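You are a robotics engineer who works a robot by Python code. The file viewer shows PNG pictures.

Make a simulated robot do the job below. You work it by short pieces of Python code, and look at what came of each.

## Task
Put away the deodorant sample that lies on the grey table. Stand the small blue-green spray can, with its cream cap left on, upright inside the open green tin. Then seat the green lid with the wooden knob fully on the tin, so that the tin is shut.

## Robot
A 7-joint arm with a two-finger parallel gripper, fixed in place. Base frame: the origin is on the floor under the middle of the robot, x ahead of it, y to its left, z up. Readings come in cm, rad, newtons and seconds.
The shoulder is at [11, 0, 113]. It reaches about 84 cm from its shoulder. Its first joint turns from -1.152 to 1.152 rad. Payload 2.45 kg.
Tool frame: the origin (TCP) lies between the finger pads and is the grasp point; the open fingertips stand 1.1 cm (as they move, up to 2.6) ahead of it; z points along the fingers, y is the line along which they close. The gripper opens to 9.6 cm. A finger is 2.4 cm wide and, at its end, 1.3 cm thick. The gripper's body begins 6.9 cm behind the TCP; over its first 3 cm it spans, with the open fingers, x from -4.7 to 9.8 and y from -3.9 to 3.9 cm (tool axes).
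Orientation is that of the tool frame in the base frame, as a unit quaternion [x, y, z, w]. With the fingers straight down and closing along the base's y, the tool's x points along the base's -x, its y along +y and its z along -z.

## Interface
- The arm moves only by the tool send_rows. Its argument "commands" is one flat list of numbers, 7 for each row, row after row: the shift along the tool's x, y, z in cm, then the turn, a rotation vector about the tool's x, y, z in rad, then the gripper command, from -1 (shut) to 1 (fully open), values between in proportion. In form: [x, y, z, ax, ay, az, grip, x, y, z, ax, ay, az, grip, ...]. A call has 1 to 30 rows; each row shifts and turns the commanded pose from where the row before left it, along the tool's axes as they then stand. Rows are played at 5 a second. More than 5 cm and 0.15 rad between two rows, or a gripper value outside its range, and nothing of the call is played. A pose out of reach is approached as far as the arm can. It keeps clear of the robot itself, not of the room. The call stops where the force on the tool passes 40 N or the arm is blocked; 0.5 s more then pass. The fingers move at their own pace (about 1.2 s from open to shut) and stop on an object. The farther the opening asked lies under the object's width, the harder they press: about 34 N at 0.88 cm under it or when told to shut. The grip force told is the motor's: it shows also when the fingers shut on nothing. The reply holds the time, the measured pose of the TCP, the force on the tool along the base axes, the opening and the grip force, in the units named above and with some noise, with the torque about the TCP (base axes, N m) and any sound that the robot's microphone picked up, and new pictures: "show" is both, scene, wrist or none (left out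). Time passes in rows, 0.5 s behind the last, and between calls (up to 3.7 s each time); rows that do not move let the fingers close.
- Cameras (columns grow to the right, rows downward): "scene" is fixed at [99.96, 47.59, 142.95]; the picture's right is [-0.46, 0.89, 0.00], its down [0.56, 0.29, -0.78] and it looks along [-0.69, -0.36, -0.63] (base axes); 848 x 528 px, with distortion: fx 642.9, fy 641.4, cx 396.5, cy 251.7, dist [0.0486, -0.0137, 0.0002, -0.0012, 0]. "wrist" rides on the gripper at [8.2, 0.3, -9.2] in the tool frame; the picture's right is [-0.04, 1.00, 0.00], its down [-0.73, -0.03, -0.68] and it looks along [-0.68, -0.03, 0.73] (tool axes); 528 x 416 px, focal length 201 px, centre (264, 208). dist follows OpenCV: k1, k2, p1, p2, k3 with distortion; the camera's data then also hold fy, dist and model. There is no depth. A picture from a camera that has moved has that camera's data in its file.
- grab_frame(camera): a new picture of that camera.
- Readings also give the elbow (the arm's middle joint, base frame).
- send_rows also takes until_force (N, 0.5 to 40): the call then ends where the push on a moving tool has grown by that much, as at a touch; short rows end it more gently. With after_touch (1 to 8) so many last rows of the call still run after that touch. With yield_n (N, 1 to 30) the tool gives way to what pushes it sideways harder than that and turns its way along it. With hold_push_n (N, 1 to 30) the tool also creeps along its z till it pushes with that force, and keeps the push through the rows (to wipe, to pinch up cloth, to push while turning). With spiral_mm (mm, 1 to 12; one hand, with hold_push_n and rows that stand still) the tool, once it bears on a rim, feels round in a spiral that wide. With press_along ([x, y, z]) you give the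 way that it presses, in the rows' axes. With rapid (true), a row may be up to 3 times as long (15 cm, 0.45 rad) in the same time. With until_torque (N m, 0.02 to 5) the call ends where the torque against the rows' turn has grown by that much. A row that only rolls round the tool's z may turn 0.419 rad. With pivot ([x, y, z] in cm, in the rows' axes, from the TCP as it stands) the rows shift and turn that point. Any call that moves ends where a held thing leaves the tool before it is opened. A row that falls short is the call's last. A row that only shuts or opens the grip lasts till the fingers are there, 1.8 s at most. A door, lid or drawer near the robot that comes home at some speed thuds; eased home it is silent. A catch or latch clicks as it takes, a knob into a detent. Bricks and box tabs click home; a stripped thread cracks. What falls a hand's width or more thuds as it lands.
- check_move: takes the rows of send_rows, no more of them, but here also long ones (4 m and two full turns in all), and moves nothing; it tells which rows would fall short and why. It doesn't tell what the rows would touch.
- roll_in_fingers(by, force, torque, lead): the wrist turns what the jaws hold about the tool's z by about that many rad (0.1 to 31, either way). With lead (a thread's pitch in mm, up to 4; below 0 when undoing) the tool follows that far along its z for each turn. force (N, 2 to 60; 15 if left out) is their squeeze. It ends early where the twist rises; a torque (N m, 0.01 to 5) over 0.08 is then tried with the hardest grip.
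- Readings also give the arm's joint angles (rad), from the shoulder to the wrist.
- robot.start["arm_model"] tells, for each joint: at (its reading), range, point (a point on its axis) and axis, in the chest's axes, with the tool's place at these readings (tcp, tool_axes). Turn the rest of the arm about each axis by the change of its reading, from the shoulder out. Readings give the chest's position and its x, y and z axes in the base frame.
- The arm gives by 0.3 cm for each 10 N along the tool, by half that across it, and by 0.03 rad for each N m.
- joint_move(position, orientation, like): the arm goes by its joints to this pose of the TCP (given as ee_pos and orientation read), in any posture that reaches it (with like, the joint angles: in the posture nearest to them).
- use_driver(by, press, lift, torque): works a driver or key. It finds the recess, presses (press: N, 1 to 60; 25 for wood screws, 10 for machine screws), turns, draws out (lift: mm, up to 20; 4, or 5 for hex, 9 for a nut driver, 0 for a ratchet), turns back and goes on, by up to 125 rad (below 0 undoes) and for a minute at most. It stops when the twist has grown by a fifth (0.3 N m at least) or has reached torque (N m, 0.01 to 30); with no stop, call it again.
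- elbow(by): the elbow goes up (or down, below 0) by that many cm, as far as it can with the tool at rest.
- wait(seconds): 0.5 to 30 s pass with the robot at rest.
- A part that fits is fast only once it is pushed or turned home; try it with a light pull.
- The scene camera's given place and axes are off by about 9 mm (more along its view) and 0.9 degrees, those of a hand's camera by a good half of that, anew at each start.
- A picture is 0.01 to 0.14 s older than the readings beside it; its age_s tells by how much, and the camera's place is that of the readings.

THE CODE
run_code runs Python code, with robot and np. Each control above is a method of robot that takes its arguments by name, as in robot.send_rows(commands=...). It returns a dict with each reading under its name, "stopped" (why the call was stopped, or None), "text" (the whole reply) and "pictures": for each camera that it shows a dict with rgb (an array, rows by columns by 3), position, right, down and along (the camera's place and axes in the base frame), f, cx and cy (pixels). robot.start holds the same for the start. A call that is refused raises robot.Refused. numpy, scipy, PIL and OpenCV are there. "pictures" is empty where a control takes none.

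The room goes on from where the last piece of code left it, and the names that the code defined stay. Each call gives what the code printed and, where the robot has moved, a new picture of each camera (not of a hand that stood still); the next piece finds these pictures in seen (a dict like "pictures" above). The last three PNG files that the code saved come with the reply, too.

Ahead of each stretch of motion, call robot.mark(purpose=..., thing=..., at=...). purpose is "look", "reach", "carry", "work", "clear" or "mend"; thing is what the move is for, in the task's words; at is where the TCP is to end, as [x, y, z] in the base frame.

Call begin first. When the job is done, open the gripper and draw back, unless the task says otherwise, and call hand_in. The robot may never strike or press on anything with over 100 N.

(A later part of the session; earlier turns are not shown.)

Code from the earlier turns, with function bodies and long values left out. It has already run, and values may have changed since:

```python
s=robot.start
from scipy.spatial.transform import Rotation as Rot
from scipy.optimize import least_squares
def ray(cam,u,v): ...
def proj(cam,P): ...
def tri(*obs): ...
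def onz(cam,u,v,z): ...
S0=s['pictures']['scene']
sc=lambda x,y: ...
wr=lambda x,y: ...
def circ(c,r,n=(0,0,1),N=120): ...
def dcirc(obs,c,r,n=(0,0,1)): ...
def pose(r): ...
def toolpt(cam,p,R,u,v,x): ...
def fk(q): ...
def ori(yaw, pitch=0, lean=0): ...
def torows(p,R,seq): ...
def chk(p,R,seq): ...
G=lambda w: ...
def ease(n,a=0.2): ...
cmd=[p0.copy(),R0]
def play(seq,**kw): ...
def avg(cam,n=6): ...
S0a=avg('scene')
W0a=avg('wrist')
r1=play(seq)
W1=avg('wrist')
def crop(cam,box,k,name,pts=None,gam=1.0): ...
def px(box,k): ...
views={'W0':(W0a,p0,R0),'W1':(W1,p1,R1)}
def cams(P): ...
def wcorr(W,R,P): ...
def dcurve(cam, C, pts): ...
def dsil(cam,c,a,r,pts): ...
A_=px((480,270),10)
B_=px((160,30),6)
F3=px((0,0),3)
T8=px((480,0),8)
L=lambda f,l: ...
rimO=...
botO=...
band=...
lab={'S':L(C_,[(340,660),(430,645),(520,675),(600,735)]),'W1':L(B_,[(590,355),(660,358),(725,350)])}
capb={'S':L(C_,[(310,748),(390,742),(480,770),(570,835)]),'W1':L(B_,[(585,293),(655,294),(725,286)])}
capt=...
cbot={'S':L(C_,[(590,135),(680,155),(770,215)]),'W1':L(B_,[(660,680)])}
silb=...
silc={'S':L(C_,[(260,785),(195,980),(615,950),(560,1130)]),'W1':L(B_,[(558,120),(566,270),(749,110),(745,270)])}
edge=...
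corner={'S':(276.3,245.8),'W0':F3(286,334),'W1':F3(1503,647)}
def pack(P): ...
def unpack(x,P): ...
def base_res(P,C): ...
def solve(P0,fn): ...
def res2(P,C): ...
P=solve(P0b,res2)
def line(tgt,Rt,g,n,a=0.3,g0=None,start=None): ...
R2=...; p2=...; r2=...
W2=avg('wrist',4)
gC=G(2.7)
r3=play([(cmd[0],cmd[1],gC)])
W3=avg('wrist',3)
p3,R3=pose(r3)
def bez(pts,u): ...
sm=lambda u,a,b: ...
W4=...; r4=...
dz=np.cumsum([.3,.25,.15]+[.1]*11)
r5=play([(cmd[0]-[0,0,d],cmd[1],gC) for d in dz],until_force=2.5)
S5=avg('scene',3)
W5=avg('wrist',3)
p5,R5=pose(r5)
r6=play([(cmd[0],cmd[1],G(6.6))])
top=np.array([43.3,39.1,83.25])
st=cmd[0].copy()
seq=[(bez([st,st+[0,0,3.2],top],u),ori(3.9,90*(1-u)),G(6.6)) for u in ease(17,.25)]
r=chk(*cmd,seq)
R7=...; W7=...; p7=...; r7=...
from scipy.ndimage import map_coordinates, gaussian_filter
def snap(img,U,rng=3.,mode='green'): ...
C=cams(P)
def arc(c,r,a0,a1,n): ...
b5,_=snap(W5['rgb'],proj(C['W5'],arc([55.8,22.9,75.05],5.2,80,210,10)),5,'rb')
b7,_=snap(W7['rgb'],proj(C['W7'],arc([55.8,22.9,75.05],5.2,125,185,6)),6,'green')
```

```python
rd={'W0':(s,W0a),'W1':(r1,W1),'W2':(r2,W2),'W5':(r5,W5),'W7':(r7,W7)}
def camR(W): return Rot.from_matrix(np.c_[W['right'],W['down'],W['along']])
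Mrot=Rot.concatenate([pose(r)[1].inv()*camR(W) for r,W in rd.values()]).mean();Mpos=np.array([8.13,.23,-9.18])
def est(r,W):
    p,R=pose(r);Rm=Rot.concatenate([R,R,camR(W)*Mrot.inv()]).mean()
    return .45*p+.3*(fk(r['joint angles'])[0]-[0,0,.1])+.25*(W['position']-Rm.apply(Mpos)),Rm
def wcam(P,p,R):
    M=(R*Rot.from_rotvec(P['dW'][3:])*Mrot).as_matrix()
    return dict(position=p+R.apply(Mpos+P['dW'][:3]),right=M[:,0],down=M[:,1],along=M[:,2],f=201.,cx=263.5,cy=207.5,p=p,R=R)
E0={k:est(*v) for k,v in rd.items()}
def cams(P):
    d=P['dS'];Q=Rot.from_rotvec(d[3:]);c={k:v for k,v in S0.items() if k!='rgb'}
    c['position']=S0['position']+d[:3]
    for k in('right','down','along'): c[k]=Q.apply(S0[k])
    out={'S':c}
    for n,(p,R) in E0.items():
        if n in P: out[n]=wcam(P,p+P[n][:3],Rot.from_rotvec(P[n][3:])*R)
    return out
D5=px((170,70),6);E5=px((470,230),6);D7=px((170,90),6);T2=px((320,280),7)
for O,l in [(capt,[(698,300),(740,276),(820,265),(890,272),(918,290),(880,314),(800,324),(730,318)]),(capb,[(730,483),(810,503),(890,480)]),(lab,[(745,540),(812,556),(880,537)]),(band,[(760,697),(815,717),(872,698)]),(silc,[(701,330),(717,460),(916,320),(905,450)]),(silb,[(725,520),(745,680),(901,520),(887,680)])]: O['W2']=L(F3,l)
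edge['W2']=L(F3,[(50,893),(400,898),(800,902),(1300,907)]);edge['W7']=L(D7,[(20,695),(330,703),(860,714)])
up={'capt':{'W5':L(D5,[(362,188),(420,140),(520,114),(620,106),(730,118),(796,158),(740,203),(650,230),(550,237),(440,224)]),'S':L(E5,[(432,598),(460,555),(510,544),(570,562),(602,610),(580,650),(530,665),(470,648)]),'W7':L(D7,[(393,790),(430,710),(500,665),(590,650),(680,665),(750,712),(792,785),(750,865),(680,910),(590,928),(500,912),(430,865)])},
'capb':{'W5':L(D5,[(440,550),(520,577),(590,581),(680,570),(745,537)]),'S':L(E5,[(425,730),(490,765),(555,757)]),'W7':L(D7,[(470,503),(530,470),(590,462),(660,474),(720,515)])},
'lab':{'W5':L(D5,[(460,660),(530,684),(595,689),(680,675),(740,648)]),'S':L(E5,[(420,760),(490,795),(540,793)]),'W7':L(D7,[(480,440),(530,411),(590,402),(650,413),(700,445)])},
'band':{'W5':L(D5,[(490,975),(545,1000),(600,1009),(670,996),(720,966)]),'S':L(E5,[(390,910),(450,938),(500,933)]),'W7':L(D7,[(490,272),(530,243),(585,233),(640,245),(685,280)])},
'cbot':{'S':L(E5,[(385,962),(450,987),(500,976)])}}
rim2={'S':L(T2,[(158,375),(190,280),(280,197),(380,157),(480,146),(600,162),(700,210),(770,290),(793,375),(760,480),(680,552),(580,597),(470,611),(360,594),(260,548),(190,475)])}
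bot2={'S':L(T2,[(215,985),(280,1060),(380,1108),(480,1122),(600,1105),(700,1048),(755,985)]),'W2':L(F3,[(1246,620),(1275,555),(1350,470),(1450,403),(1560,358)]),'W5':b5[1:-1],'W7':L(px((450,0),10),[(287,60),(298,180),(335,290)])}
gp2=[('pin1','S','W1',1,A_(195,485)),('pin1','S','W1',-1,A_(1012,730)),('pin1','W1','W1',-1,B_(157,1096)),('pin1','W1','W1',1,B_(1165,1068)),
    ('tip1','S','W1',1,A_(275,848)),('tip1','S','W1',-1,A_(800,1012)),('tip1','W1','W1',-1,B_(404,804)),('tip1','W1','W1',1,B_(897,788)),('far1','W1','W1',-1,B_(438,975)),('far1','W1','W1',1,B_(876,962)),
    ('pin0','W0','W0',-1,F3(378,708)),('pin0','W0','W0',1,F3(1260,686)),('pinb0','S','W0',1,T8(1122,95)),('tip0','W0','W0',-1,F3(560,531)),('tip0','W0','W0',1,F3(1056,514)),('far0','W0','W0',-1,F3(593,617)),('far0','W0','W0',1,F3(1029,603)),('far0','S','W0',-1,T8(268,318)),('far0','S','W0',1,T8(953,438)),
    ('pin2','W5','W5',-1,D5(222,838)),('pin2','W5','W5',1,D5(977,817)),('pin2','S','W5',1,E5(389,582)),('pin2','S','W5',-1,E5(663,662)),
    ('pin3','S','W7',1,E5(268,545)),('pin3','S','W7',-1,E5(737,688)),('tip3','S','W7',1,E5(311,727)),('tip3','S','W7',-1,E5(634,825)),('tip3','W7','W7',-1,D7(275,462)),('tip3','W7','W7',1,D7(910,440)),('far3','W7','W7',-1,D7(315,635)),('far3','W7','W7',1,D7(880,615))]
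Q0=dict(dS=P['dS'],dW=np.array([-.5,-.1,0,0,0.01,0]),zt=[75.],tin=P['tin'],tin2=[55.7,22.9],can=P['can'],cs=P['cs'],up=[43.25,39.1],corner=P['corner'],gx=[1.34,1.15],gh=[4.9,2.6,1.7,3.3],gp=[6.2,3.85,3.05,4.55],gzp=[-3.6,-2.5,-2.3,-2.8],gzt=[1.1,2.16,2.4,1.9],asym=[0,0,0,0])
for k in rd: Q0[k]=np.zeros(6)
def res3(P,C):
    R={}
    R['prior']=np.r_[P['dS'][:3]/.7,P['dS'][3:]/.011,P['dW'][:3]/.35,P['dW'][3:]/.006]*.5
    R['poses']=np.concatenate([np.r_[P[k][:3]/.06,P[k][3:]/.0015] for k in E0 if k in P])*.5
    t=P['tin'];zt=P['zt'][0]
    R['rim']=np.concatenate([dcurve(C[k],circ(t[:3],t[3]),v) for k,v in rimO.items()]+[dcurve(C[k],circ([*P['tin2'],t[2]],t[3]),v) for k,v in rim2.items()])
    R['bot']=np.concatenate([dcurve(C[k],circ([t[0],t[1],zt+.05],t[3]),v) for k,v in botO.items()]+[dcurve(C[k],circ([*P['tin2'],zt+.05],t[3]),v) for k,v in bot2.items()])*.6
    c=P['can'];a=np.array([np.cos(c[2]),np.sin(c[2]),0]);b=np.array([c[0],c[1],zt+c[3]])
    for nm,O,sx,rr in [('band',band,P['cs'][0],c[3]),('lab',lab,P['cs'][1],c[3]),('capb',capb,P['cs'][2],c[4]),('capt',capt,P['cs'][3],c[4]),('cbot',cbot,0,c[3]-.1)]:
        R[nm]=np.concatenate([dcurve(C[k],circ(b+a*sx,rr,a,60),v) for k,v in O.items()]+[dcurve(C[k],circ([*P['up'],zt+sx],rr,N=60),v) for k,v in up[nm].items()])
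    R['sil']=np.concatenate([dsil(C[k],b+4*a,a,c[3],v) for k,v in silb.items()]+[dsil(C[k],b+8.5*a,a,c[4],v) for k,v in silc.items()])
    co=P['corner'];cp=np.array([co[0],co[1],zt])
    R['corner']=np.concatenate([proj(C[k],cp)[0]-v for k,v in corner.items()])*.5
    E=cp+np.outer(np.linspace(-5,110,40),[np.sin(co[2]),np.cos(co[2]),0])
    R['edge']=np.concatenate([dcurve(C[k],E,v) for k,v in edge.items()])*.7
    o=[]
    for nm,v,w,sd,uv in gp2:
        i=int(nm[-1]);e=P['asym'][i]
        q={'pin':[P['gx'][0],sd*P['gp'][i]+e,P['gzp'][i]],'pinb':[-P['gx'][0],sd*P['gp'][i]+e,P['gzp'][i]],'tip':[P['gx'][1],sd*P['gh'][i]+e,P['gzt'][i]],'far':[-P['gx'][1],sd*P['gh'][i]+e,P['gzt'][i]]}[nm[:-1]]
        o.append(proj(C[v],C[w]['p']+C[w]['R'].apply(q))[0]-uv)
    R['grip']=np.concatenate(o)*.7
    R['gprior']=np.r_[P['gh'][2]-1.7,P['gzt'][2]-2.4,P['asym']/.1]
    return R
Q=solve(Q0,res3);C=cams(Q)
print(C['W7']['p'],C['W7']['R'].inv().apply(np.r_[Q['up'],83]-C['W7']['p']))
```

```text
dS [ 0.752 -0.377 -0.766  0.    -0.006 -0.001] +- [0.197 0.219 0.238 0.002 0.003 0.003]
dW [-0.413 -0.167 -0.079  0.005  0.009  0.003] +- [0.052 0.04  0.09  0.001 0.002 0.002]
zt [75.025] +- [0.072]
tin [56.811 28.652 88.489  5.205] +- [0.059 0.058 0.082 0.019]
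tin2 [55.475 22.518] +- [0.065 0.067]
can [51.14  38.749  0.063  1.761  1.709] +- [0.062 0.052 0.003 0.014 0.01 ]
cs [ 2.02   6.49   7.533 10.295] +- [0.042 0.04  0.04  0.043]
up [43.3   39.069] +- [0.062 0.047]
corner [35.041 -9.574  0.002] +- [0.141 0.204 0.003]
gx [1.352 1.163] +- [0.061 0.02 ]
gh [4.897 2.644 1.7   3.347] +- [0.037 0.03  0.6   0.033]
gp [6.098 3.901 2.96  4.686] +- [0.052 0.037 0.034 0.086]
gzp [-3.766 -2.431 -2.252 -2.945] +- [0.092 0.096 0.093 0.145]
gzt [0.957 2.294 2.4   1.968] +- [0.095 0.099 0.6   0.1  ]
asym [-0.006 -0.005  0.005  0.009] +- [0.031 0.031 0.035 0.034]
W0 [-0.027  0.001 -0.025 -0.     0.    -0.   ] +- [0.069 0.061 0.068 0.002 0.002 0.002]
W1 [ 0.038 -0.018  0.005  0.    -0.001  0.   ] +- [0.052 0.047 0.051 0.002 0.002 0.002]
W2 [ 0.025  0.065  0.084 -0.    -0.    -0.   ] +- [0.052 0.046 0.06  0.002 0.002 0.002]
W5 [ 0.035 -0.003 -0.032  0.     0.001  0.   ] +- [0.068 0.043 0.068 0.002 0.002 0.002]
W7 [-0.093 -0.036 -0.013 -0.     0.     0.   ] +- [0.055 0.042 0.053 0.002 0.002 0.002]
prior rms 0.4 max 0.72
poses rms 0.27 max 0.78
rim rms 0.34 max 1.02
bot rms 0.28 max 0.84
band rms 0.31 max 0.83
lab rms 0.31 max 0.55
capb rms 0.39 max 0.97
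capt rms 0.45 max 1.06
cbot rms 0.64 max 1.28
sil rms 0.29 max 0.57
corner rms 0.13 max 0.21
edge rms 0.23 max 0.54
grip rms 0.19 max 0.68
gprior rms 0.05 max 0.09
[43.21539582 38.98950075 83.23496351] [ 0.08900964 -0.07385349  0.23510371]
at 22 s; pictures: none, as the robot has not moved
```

```python
robot.mark(purpose='reach',thing='blue-green spray can',at=cmd[0].round(2).tolist())
gC=G(2.75)
r8=play([(cmd[0],cmd[1],gC)])
W8=avg('wrist',2)
st=cmd[0].copy();over=np.array([55.48,22.52,98.8])
seq=[(bez([st,st+[0,0,17],over+[-2,3,4.5],over],u),cmd[1],gC) for u in ease(18,.3)]
print([(round(np.linalg.norm(q[:2]-Q['tin2']),1),round(q[2]-8.25-88.5,1)) for q,_,_ in seq])
r=chk(*cmd,seq)
if 3.1<r8['width']<3.6 and r8['grip_force']>10 and 'every row is in reach' in r['text']:
    robot.mark(purpose='carry',thing='blue-green spray can',at=[55.48,22.52,83.4])
    r9=play(seq)
    S9=avg('scene',4);W9=avg('wrist',4)
    cw=wcam(Q,*est(r9,W9))
    pts=np.concatenate([proj(cw,circ([*Q['tin2'],88.49],5.2,N=90))]+[proj(cw,circ(cw['p']+[0,0,-8.22+sx],1.73,N=40)) for sx in Q['cs']])
    crop(W9,(130,20,410,280),5,'a.png',pts,.7)
    crop(S9,(310,180,470,450),5,'b.png',proj(C['S'],circ([*Q['tin2'],88.49],5.2,N=60)),.8)
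```

```text
t: 23.3
ee_pos: [43.27, 39.1, 83.25]
orientation: [0.999, 0.032, 0.001, 0.0]
ft_force: [0.4, 0.3, -0.5]
mean force: [0.05, 0.15, -0.03]
moment: [0.03, 0.01, -0.01]
width: 3.43
grip_force: 22.7
joint angles: [-0.325, 1.363, 1.011, 1.388, -1.229, 1.077, -1.642]
elbow: [40.48, 12.47, 118.42]
joints allow a turn about the tool's z of: [5.585, -1.396]
chest position: [11.05, -0.04, 113.11]
chest axes: [[1.0, 0.0, 0.0], [0.0, 1.0, 0.0], [0.0, 0.0, 1.0]]
[(np.float64(20.6), np.float64(-13.1)), (np.float64(20.5), np.float64(-12.0)), (np.float64(20.4), np.float64(-10.3)), (np.float64(19.9), np.float64(-8.1)), (np.float64(19.0), np.float64(-5.5)), (np.float64(17.6), np.float64(-2.9)), (np.float64(15.8), np.float64(-0.7)), (np.float64(13.8), np.float64(1.0)), (np.float64(11.6), np.float64(2.3)), (np.float64(9.4), np.float64(3.2)), (np.float64(7.1), np.float64(3.8)), (np.float64(5.0), np.float64(3.9)), (np.float64(3.1), np.float64(3.7)), (np.float64(1.8), np.float64(3.3)), (np.float64(0.9), np.float64(2.8)), (np.float64(0.3), np.float64(2.4)), (np.float64(0.1), np.float64(2.1)), (np.float64(0.0), np.float64(2.0))]
every row is in reach
t: 27.3
ee_pos: [55.45, 22.47, 98.85]
orientation: [0.999, 0.032, 0.001, 0.0]
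ft_force: [-0.2, -0.6, -0.5]
moment: [-0.01, 0.02, 0.0]
width: 3.43
grip_force: 22.4
joint angles: [0.176, 1.11, 1.218, 1.438, -1.052, 1.319, -2.096]
elbow: [40.61, -2.18, 126.36]
joints allow a turn about the tool's z of: [6.283, -0.873]
chest position: [11.05, -0.04, 113.11]
chest axes: [[1.0, 0.0, 0.0], [0.0, 1.0, 0.0], [0.0, 0.0, 1.0]]
at 27 s; pictures: scene, wrist, a.png, b.png
```

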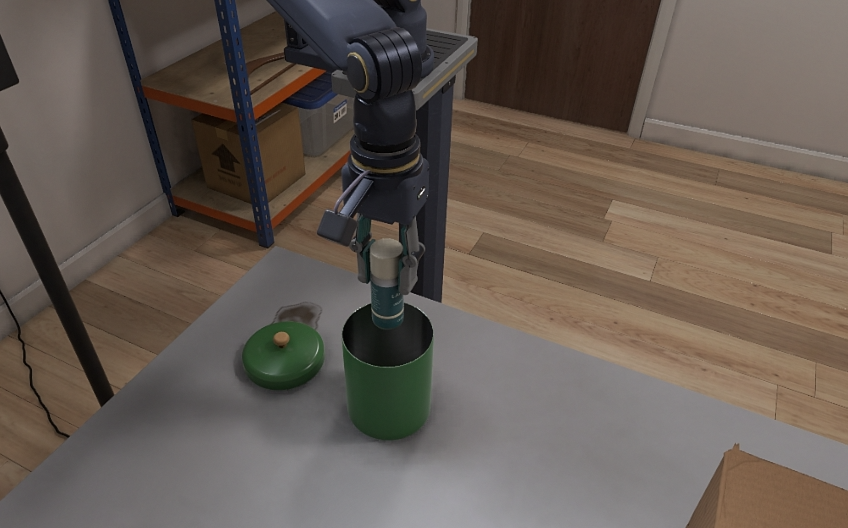

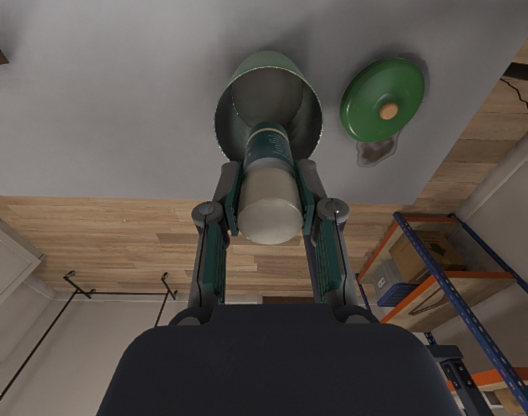

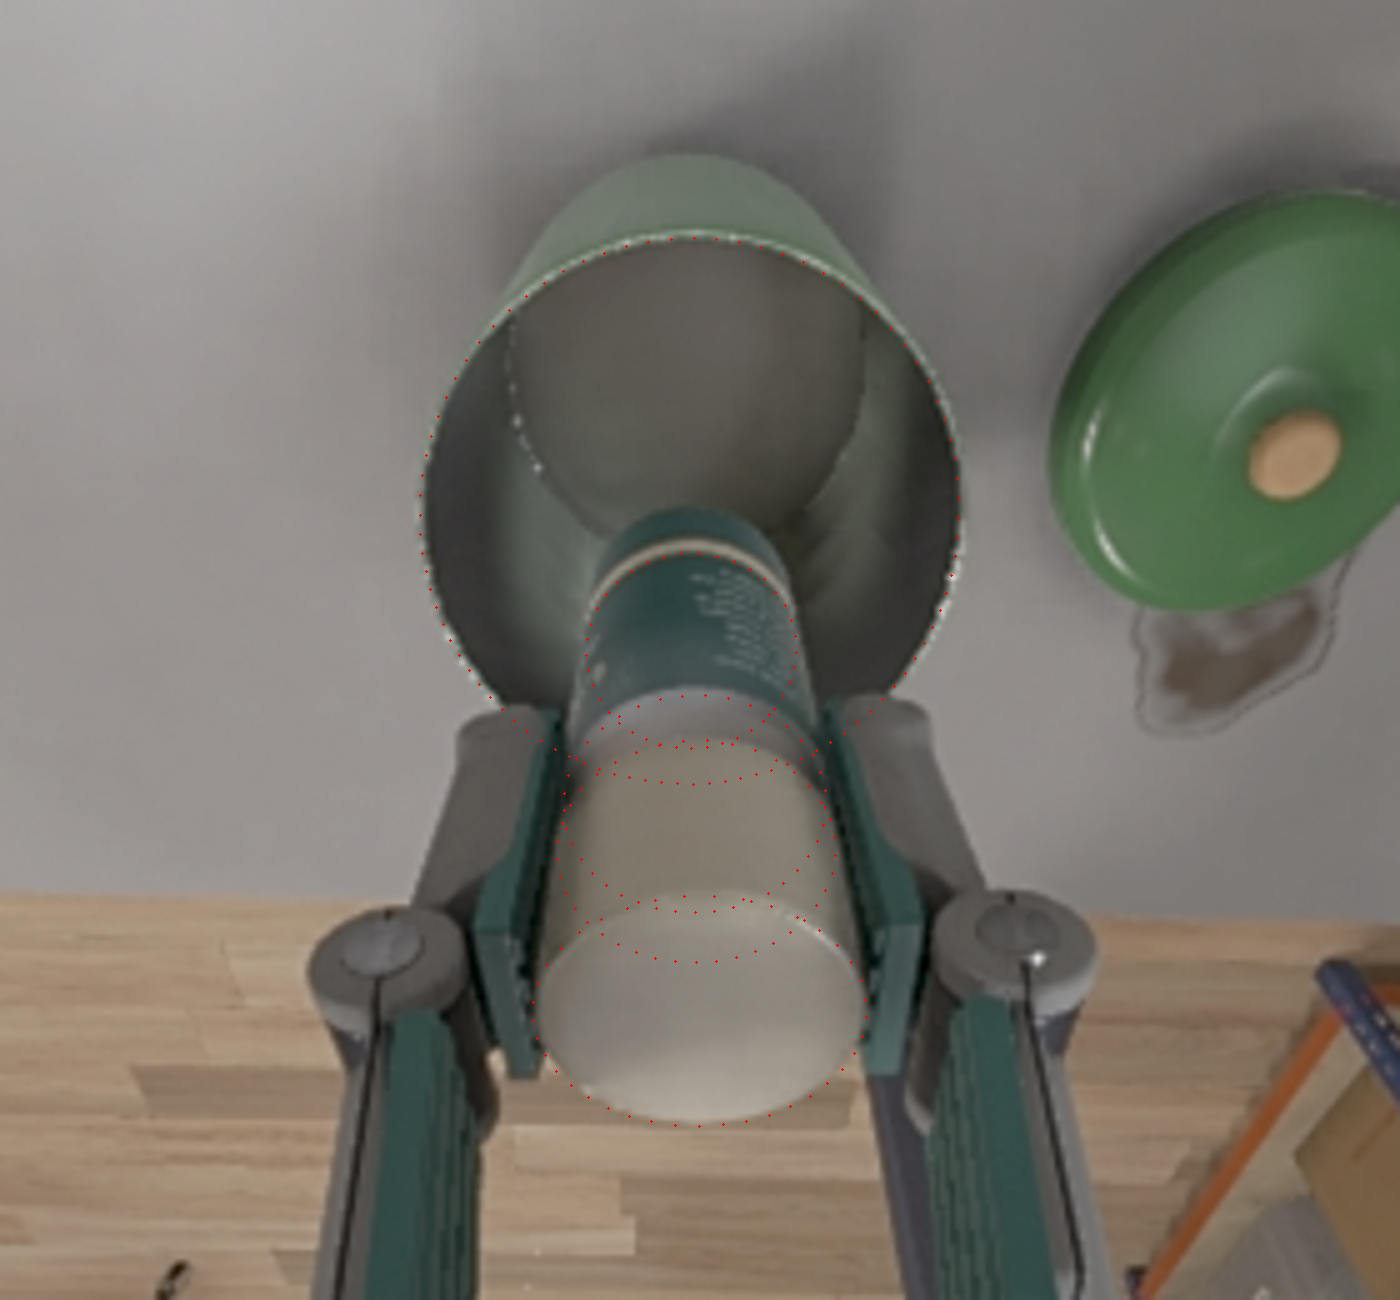

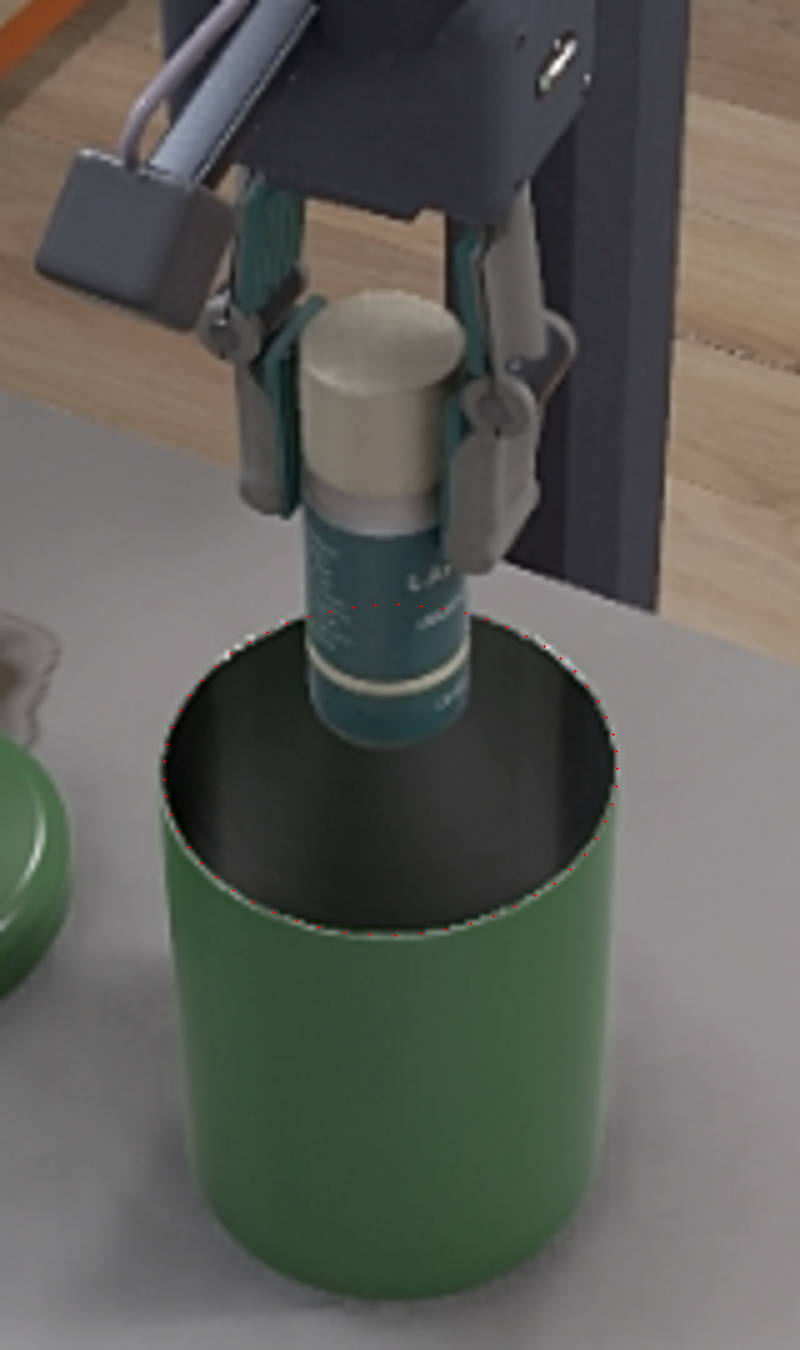

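```python
robot.mark(purpose='carry',thing='blue-green spray can',at=[55.5,22.55,83.4])
r10=play(line([55.5,22.55,84.5],cmd[1],gC,14,.3))
if not r10['stopped'] and np.linalg.norm(r10['ft_force'])<2:
    dz=np.cumsum([.25,.2,.15]+[.1]*10)
    r11=play([(cmd[0]-[0,0,d],cmd[1],gC) for d in dz],until_force=2.5)
    S11=avg('scene',3);W11=avg('wrist',3)
    cw=wcam(Q,*est(r11,W11))
    pts=np.concatenate([proj(cw,circ([*Q['tin2'],88.49],5.2,N=120))])
    crop(W11,(0,0,528,416),3,'a.png',pts,.7)
    crop(S11,(310,230,470,450),5,'b.png',proj(C['S'],circ([*Q['tin2'],88.49],5.2,N=60)),.8)
```

```text
t: 30.5
ee_pos: [55.4, 22.63, 84.46]
orientation: [0.999, 0.033, 0.001, 0.0]
ft_force: [-0.2, 0.6, -0.3]
moment: [0.0, -0.01, -0.02]
width: 3.43
grip_force: 22.9
joint angles: [0.12, 1.346, 1.051, 1.443, -1.25, 1.1, -2.023]
elbow: [42.8, -1.4, 118.56]
joints allow a turn about the tool's z of: [6.283, -0.873]
chest position: [11.05, -0.04, 113.11]
chest axes: [[1.0, 0.0, 0.0], [0.0, 1.0, 0.0], [0.0, 0.0, 1.0]]
t: 32.6
ee_pos: [55.36, 22.54, 83.73]
orientation: [0.999, 0.032, 0.001, 0.0]
ft_force: [-0.8, 0.5, -0.1]
moment: [-0.06, 0.03, 0.01]
width: 3.43
grip_force: 22.9
joint angles: [0.113, 1.36, 1.037, 1.436, -1.257, 1.087, -2.021]
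elbow: [43.0, -1.12, 118.43]
joints allow a turn about the tool's z of: [6.283, -0.873]
chest position: [11.05, -0.04, 113.11]
chest axes: [[1.0, 0.0, 0.0], [0.0, 1.0, 0.0], [0.0, 0.0, 1.0]]
stopped in row 8: the force on the tool changed by as much as was asked; the commanded pose now lies on the row's line, as far along as the tool got
at 33 s; pictures: scene, wrist, a.png, b.png
```

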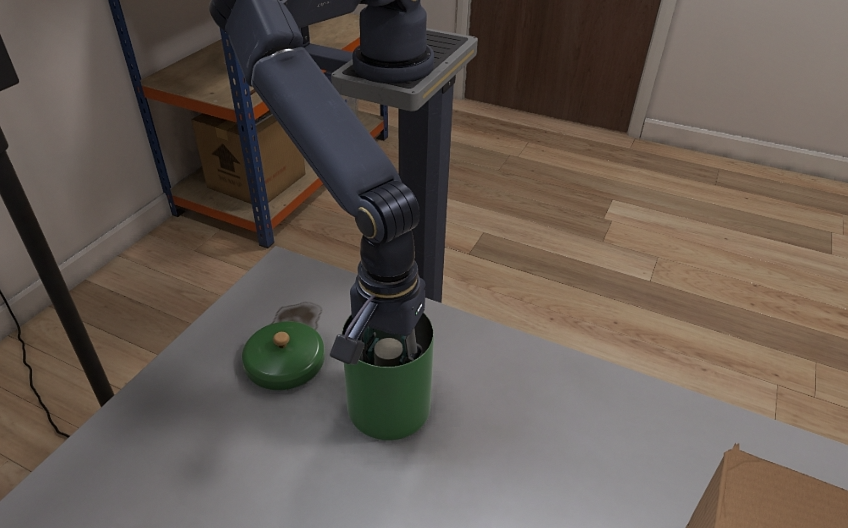

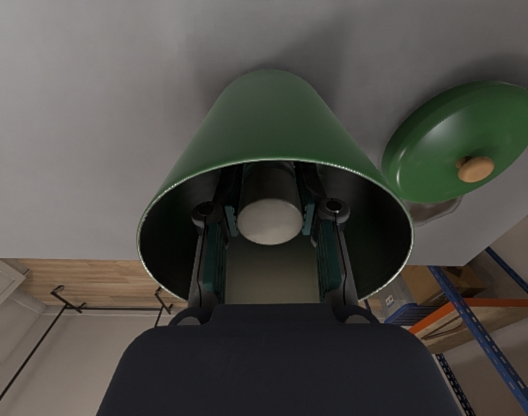

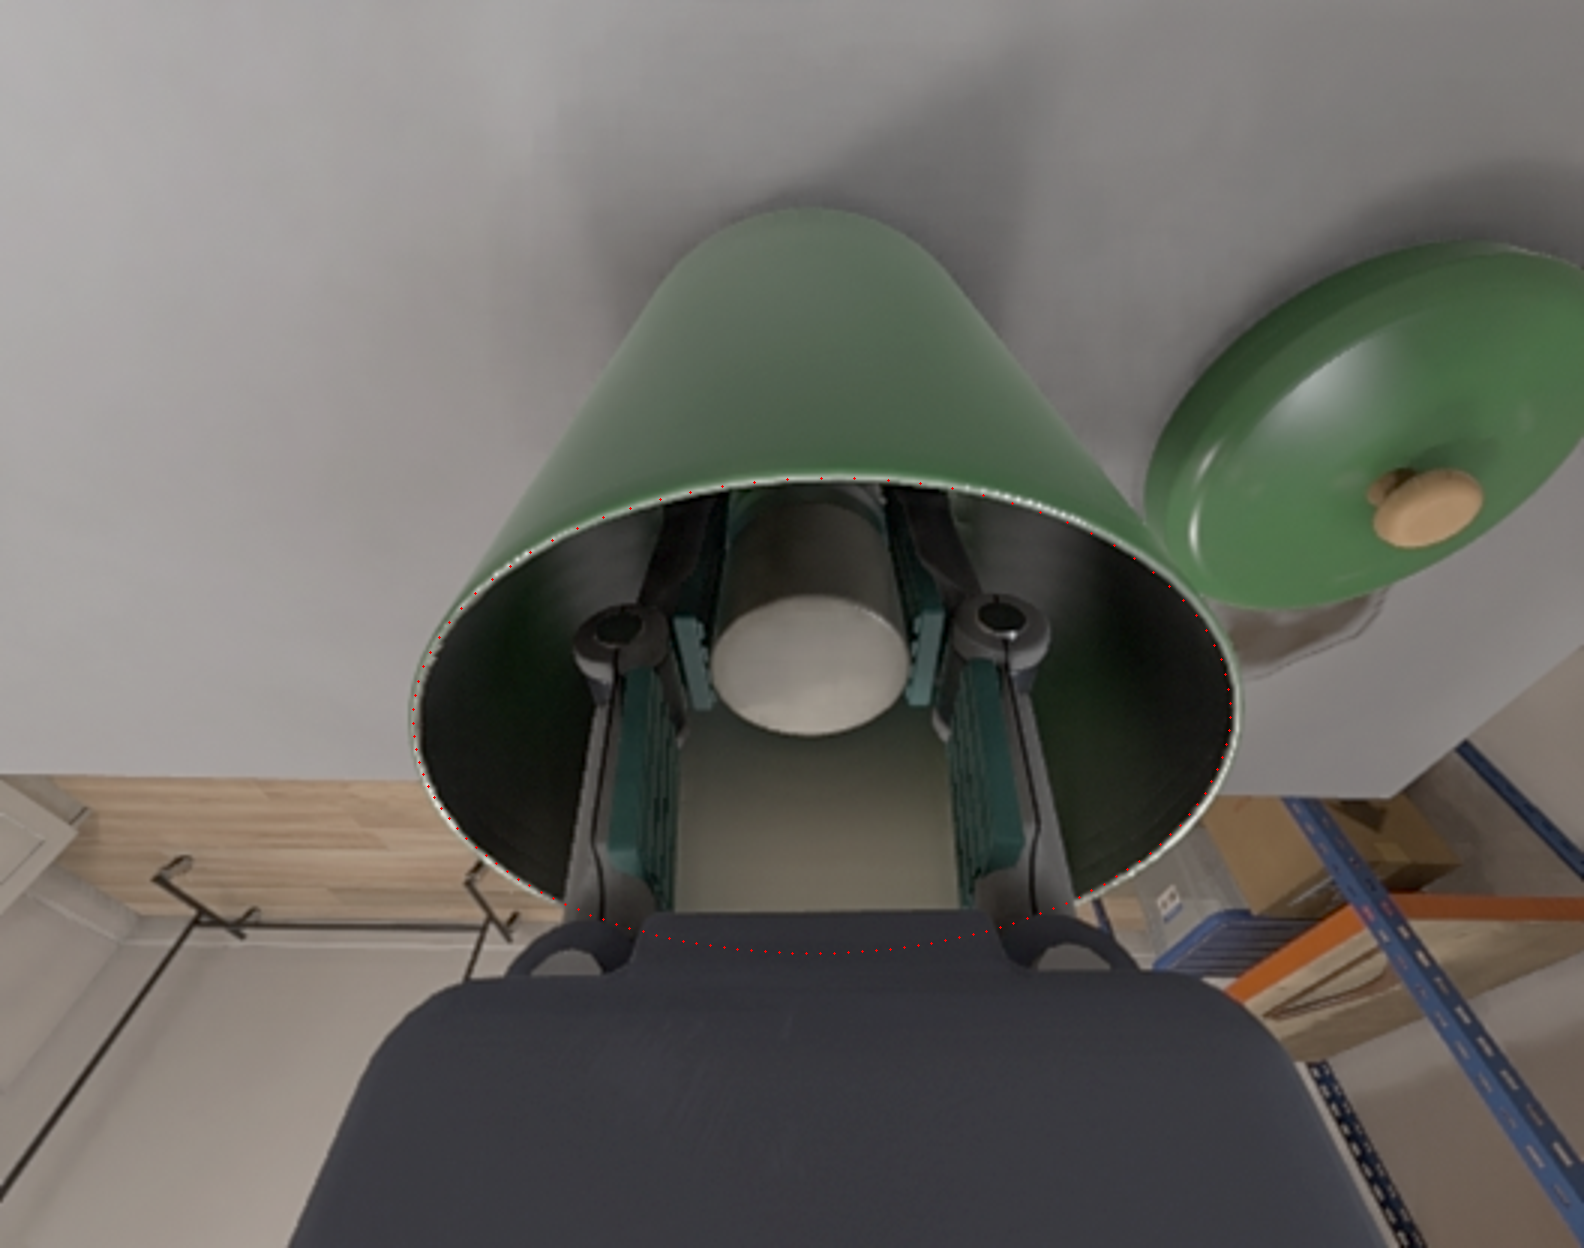

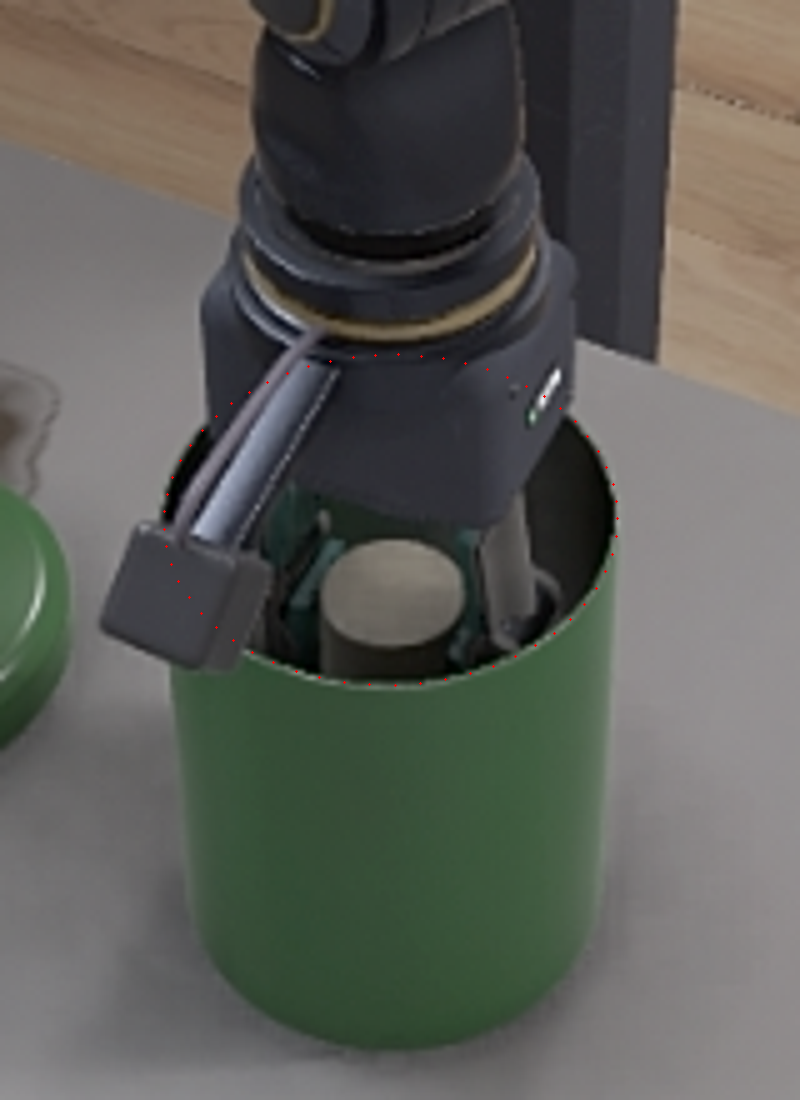

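```python
crop(S0a,(235,310,335,395),13,'a.png',None,.7)
crop(W9,(330,50,435,150),12,'b.png',None,.7)
crop(W11,(375,75,528,210),9,'c.png',None,.7)
```

```text
at 33 s; pictures: a.png, b.png, c.png
```

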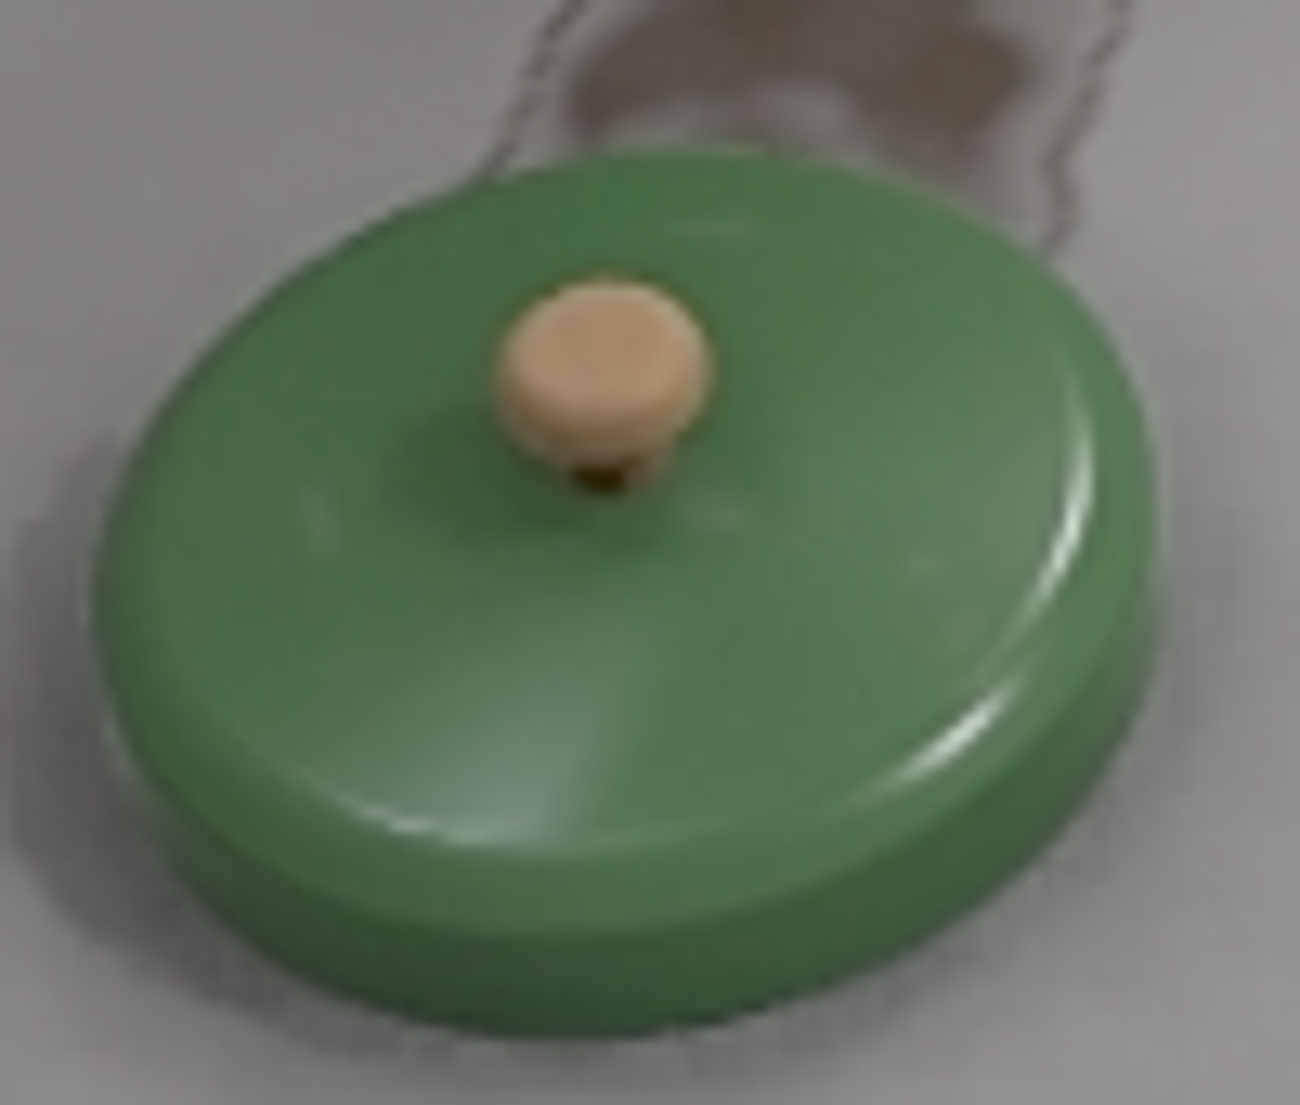

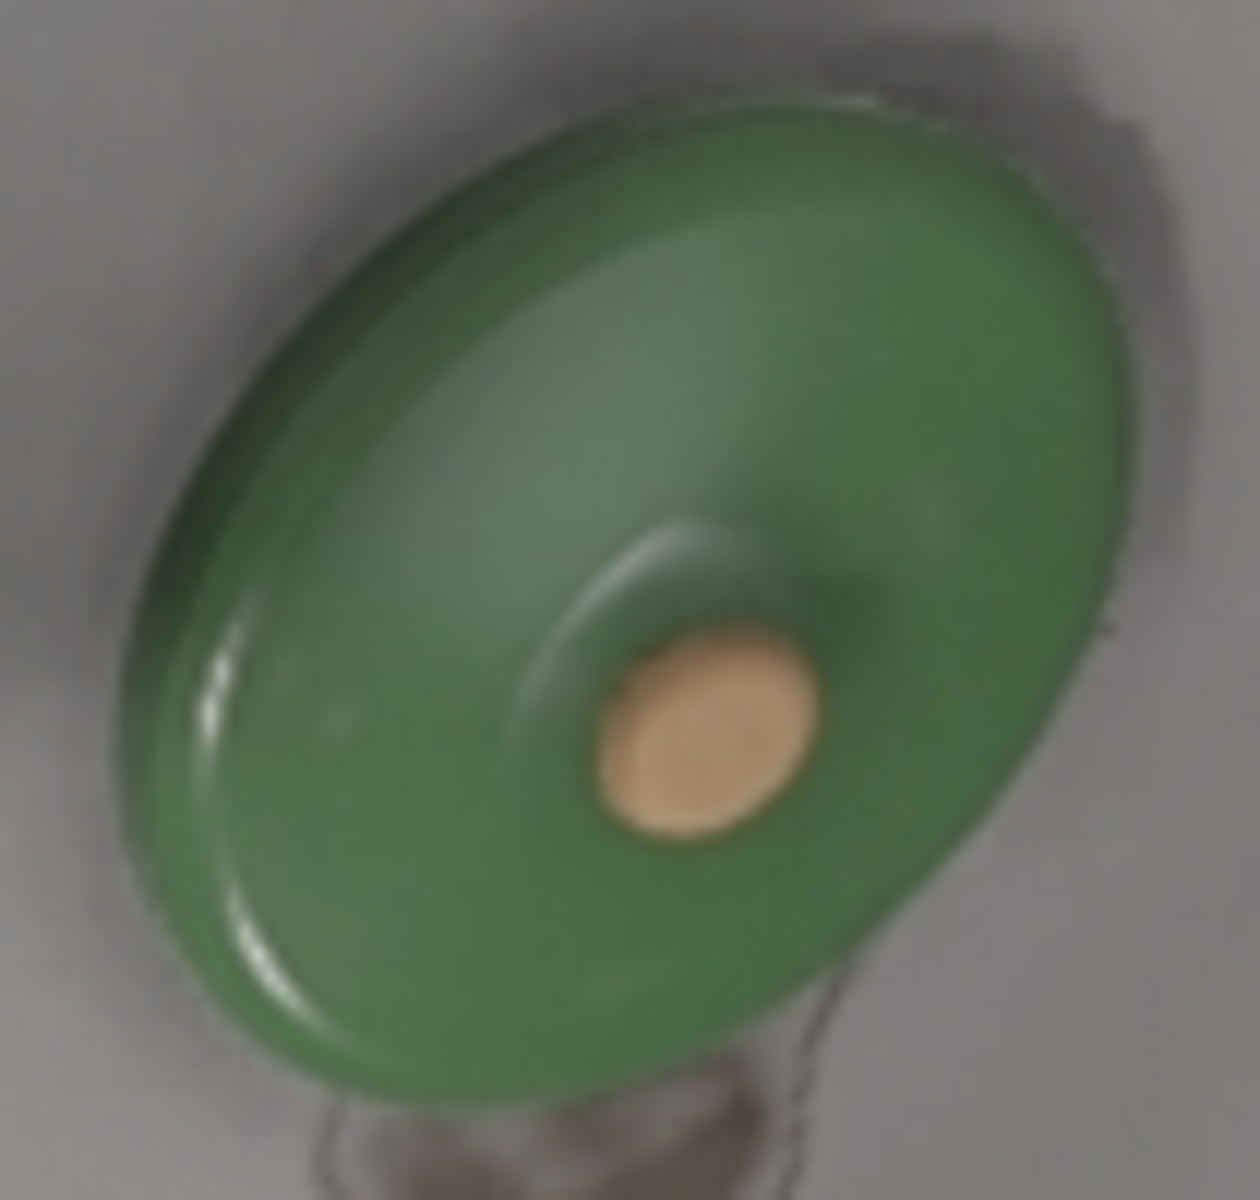

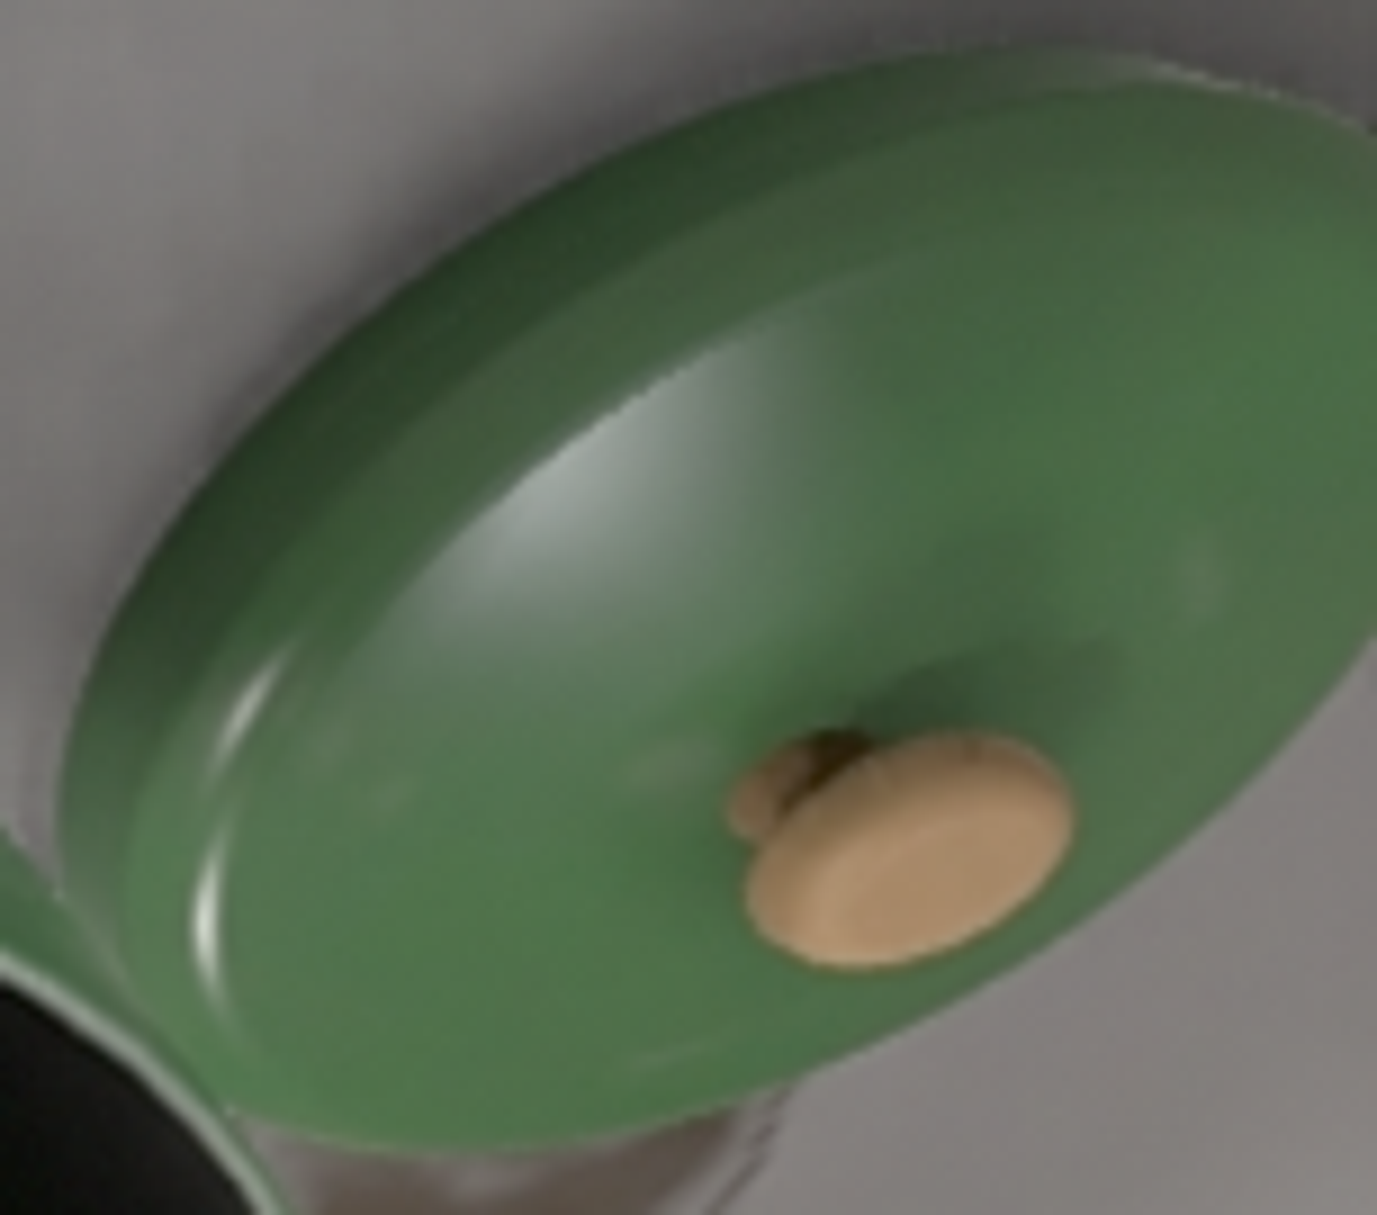

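```python
for k,v in {'W9':(r9,W9),'W11':(r11,W11)}.items(): E0[k]=est(*v);Q[k]=np.zeros(6)
C=cams(Q)
LS=px((235,310),13);L9=px((330,50),12);L11=px((375,75),9)
rim2['W9'],_=snap(W9['rgb'],proj(C['W9'],arc([*Q['tin2'],88.49],5.2,-110,118,20)),3,'ridge')
rim2['W11'],_=snap(W11['rgb'],proj(C['W11'],arc([*Q['tin2'],88.49],5.2,-100,108,24)),5,'ridge')
lidb={'S':L(LS,[(170,870),(280,980),(420,1028),(570,1042),(750,1015),(900,940),(1050,820),(1140,690)]),'W9':L(L9,[(125,660),(180,500),(290,345),(430,215),(600,118)]),'W11':L(L11,[(58,810),(100,640),(220,460),(400,290),(600,158),(800,78),(1000,44)]),'W5':L(px((350,90),6),[(948,385),(1000,435),(1060,466)])}
lids={'S':L(LS,[(230,845),(380,915),(540,937),(720,910),(900,845),(1060,705)]),'W11':L(L11,[(130,850),(190,680),(330,500),(550,315),(750,190),(950,110),(1150,83)])}
lidd={'S':L(LS,[(340,800),(450,845),(570,852)]),'W11':L(L11,[(470,520),(580,430),(720,345),(850,280)]),'W9':L(L9,[(420,370),(560,262),(700,208)])}
knob={'S':LS(604,372),'W9':L9(708,732),'W11':L11(910,851)}
knobo={'S':L(LS,[(497,385),(711,368)]),'W9':L(L9,[(605,800),(812,665)]),'W11':L(L11,[(752,915),(1068,795)])}
stem={'W11':L(L11,[(728,810),(760,765),(830,730),(865,738)]),'S':L(LS,[(600,495),(660,475)])}
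Q1=dict(Q);Q1['lid']=[54,5.5,5.5,1.4,5.5,4.8,2.0];Q1['knob']=[4.2,1.1,2.8,.55]
def res4(P,C):
    R=res3(P,C);l=P['lid'];zt=P['zt'][0];k_=P['knob']
    R['lidb']=np.concatenate([dcurve(C[k],circ([l[0],l[1],zt],l[2]),v) for k,v in lidb.items()])
    R['lids']=np.concatenate([dcurve(C[k],circ([l[0],l[1],zt+l[3]],l[4]),v) for k,v in lids.items()])*.7
    R['lidd']=np.concatenate([dcurve(C[k],circ([l[0],l[1],zt+l[6]],l[5]),v) for k,v in lidd.items()])*.5
    R['knob']=np.concatenate([proj(C[k],[l[0],l[1],zt+k_[0]])[0]-v for k,v in knob.items()]+[dcurve(C[k],circ([l[0],l[1],zt+k_[0]],k_[1],N=40),v) for k,v in knobo.items()]+[dcurve(C[k],circ([l[0],l[1],zt+k_[2]],k_[3],N=40),v) for k,v in stem.items()])
    return R
Q=solve(Q1,res4);C=cams(Q)
print(C['W11']['p'],C['W9']['p'])
```

```text
dS [ 0.836 -0.427 -0.728  0.001 -0.006 -0.001] +- [0.173 0.182 0.211 0.002 0.002 0.002]
dW [-0.419 -0.186 -0.081  0.005  0.009  0.002] +- [0.05  0.035 0.08  0.001 0.001 0.002]
zt [75.025] +- [0.067]
tin [56.826 28.642 88.505  5.215] +- [0.053 0.047 0.075 0.015]
tin2 [55.503 22.49 ] +- [0.051 0.047]
can [51.149 38.741  0.064  1.762  1.711] +- [0.06  0.048 0.003 0.013 0.009]
cs [ 2.023  6.495  7.538 10.303] +- [0.041 0.038 0.038 0.039]
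up [43.299 39.072] +- [0.058 0.045]
corner [35.064 -9.609  0.001] +- [0.122 0.186 0.002]
gx [1.348 1.164] +- [0.06 0.02]
gh [4.897 2.645 1.7   3.348] +- [0.036 0.029 0.6   0.032]
gp [6.097 3.903 2.961 4.69 ] +- [0.052 0.036 0.033 0.086]
gzp [-3.765 -2.425 -2.248 -2.939] +- [0.086 0.092 0.089 0.142]
gzt [0.957 2.302 2.4   1.972] +- [0.091 0.096 0.6   0.096]
asym [-0.009 -0.007 -0.001  0.006] +- [0.03  0.031 0.034 0.033]
W0 [-0.026 -0.01   0.006 -0.     0.    -0.001] +- [0.067 0.059 0.063 0.002 0.002 0.002]
W1 [ 0.05  -0.023  0.031  0.    -0.001 -0.   ] +- [0.046 0.042 0.045 0.001 0.002 0.001]
W2 [ 0.044  0.055  0.095  0.    -0.    -0.   ] +- [0.045 0.039 0.056 0.001 0.002 0.002]
W5 [ 0.025 -0.01  -0.022 -0.     0.001  0.   ] +- [0.066 0.04  0.066 0.002 0.002 0.002]
W7 [-0.088 -0.039  0.001 -0.     0.     0.   ] +- [0.049 0.04  0.049 0.002 0.002 0.002]
W9 [-0.034  0.017 -0.066  0.    -0.     0.001] +- [0.045 0.044 0.06  0.002 0.002 0.002]
W11 [ 0.012  0.015 -0.029 -0.    -0.    -0.   ] +- [0.042 0.041 0.044 0.001 0.002 0.002]
lid [55.003  5.964  5.452  1.645  5.501  4.963  2.47 ] +- [0.074 0.094 0.057 0.134 0.081 0.17  0.229]
knob [3.864 1.138 1.779 0.8  ] +- [0.067 0.025 0.721 0.713]
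prior rms 0.41 max 0.77
poses rms 0.27 max 0.8
rim rms 0.33 max 0.97
bot rms 0.28 max 0.89
band rms 0.31 max 0.81
lab rms 0.31 max 0.56
capb rms 0.38 max 0.96
capt rms 0.45 max 1.09
cbot rms 0.64 max 1.3
sil rms 0.3 max 0.57
corner rms 0.11 max 0.17
edge rms 0.24 max 0.62
grip rms 0.19 max 0.68
gprior rms 0.05 max 0.09
lidb rms 0.45 max 1.22
lids rms 0.28 max 0.56
lidd rms 0.26 max 0.44
knob rms 1.27 max 3.95
[55.4173748  22.56997342 83.65837592] [55.42867382 22.52900214 98.75913978]
at 33 s; pictures: none, as the robot has not moved
```

```python
print(res4(Q,C)['knob'].round(1))
print(tri(*[(C[k],*v) for k,v in knob.items()]))
def lres(x):
    zt=75.02
    return np.concatenate([dcurve(C[k],circ([x[0],x[1],zt+x[2]],x[3]),v) for k,v in lidb.items()]+[dcurve(C[k],circ([x[0],x[1],zt+x[4]],x[5]),v) for k,v in lids.items()])
r=least_squares(lres,[55,6,0,5.5,1.5,5.5]);print(r.x.round(2),np.sqrt(np.mean(r.fun**2)))
lx=r.x
def axis_z(cam,uv,c):
    o,d=ray(cam,*uv);a=np.array([0,0,1.]);n=np.cross(d,a);n/=np.linalg.norm(n)
    t=np.linalg.solve(np.c_[d,-a,n],np.r_[c,0]-o);return t[1:].round(2)
print('stem base',axis_z(C['W11'],L11(802,790),lx[:2]),axis_z(C['S'],LS(610,455),lx[:2]))
for k,v in knob.items(): print(k,axis_z(C[k],v,lx[:2]))
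l=Q['lid']
def lidpts(cam,c):
    return np.concatenate([proj(cam,circ(np.array(c)+[0,0,h],r_,N=n)) for h,r_,n in [(0,l[2],90),(l[3],l[4],90),(Q['knob'][0],Q['knob'][1],30)]])
crop(S0a,(235,310,335,395),10,'a.png',lidpts(C['S'],[l[0],l[1],75.02]),.7)
crop(W9,(330,50,435,150),10,'b.png',lidpts(C['W9'],[l[0],l[1],75.02]),.7)
crop(W11,(375,75,528,210),7,'c.png',lidpts(C['W11'],[l[0],l[1],75.02]),.7)
```

```text
[-0.2  0.3  0.1 -0.1 -0.2 -0.2 -0.6 -0.1  0.2 -0.3  0.4  0.   0.8 -2.3  0.1  4.  -2.3 -1.1]
(array([55.02,  6.01, 78.96]), [0.01, 0.0, 0.01])
[54.99  5.91 -0.03  5.47  1.59  5.51] 0.4142916811418285
stem base [77.67 -0.09] [77.66  0.01]
S [78.88 -0.06]
W9 [78.8  -0.02]
W11 [78.87 -0.01]
at 33 s; pictures: a.png, b.png, c.png
```

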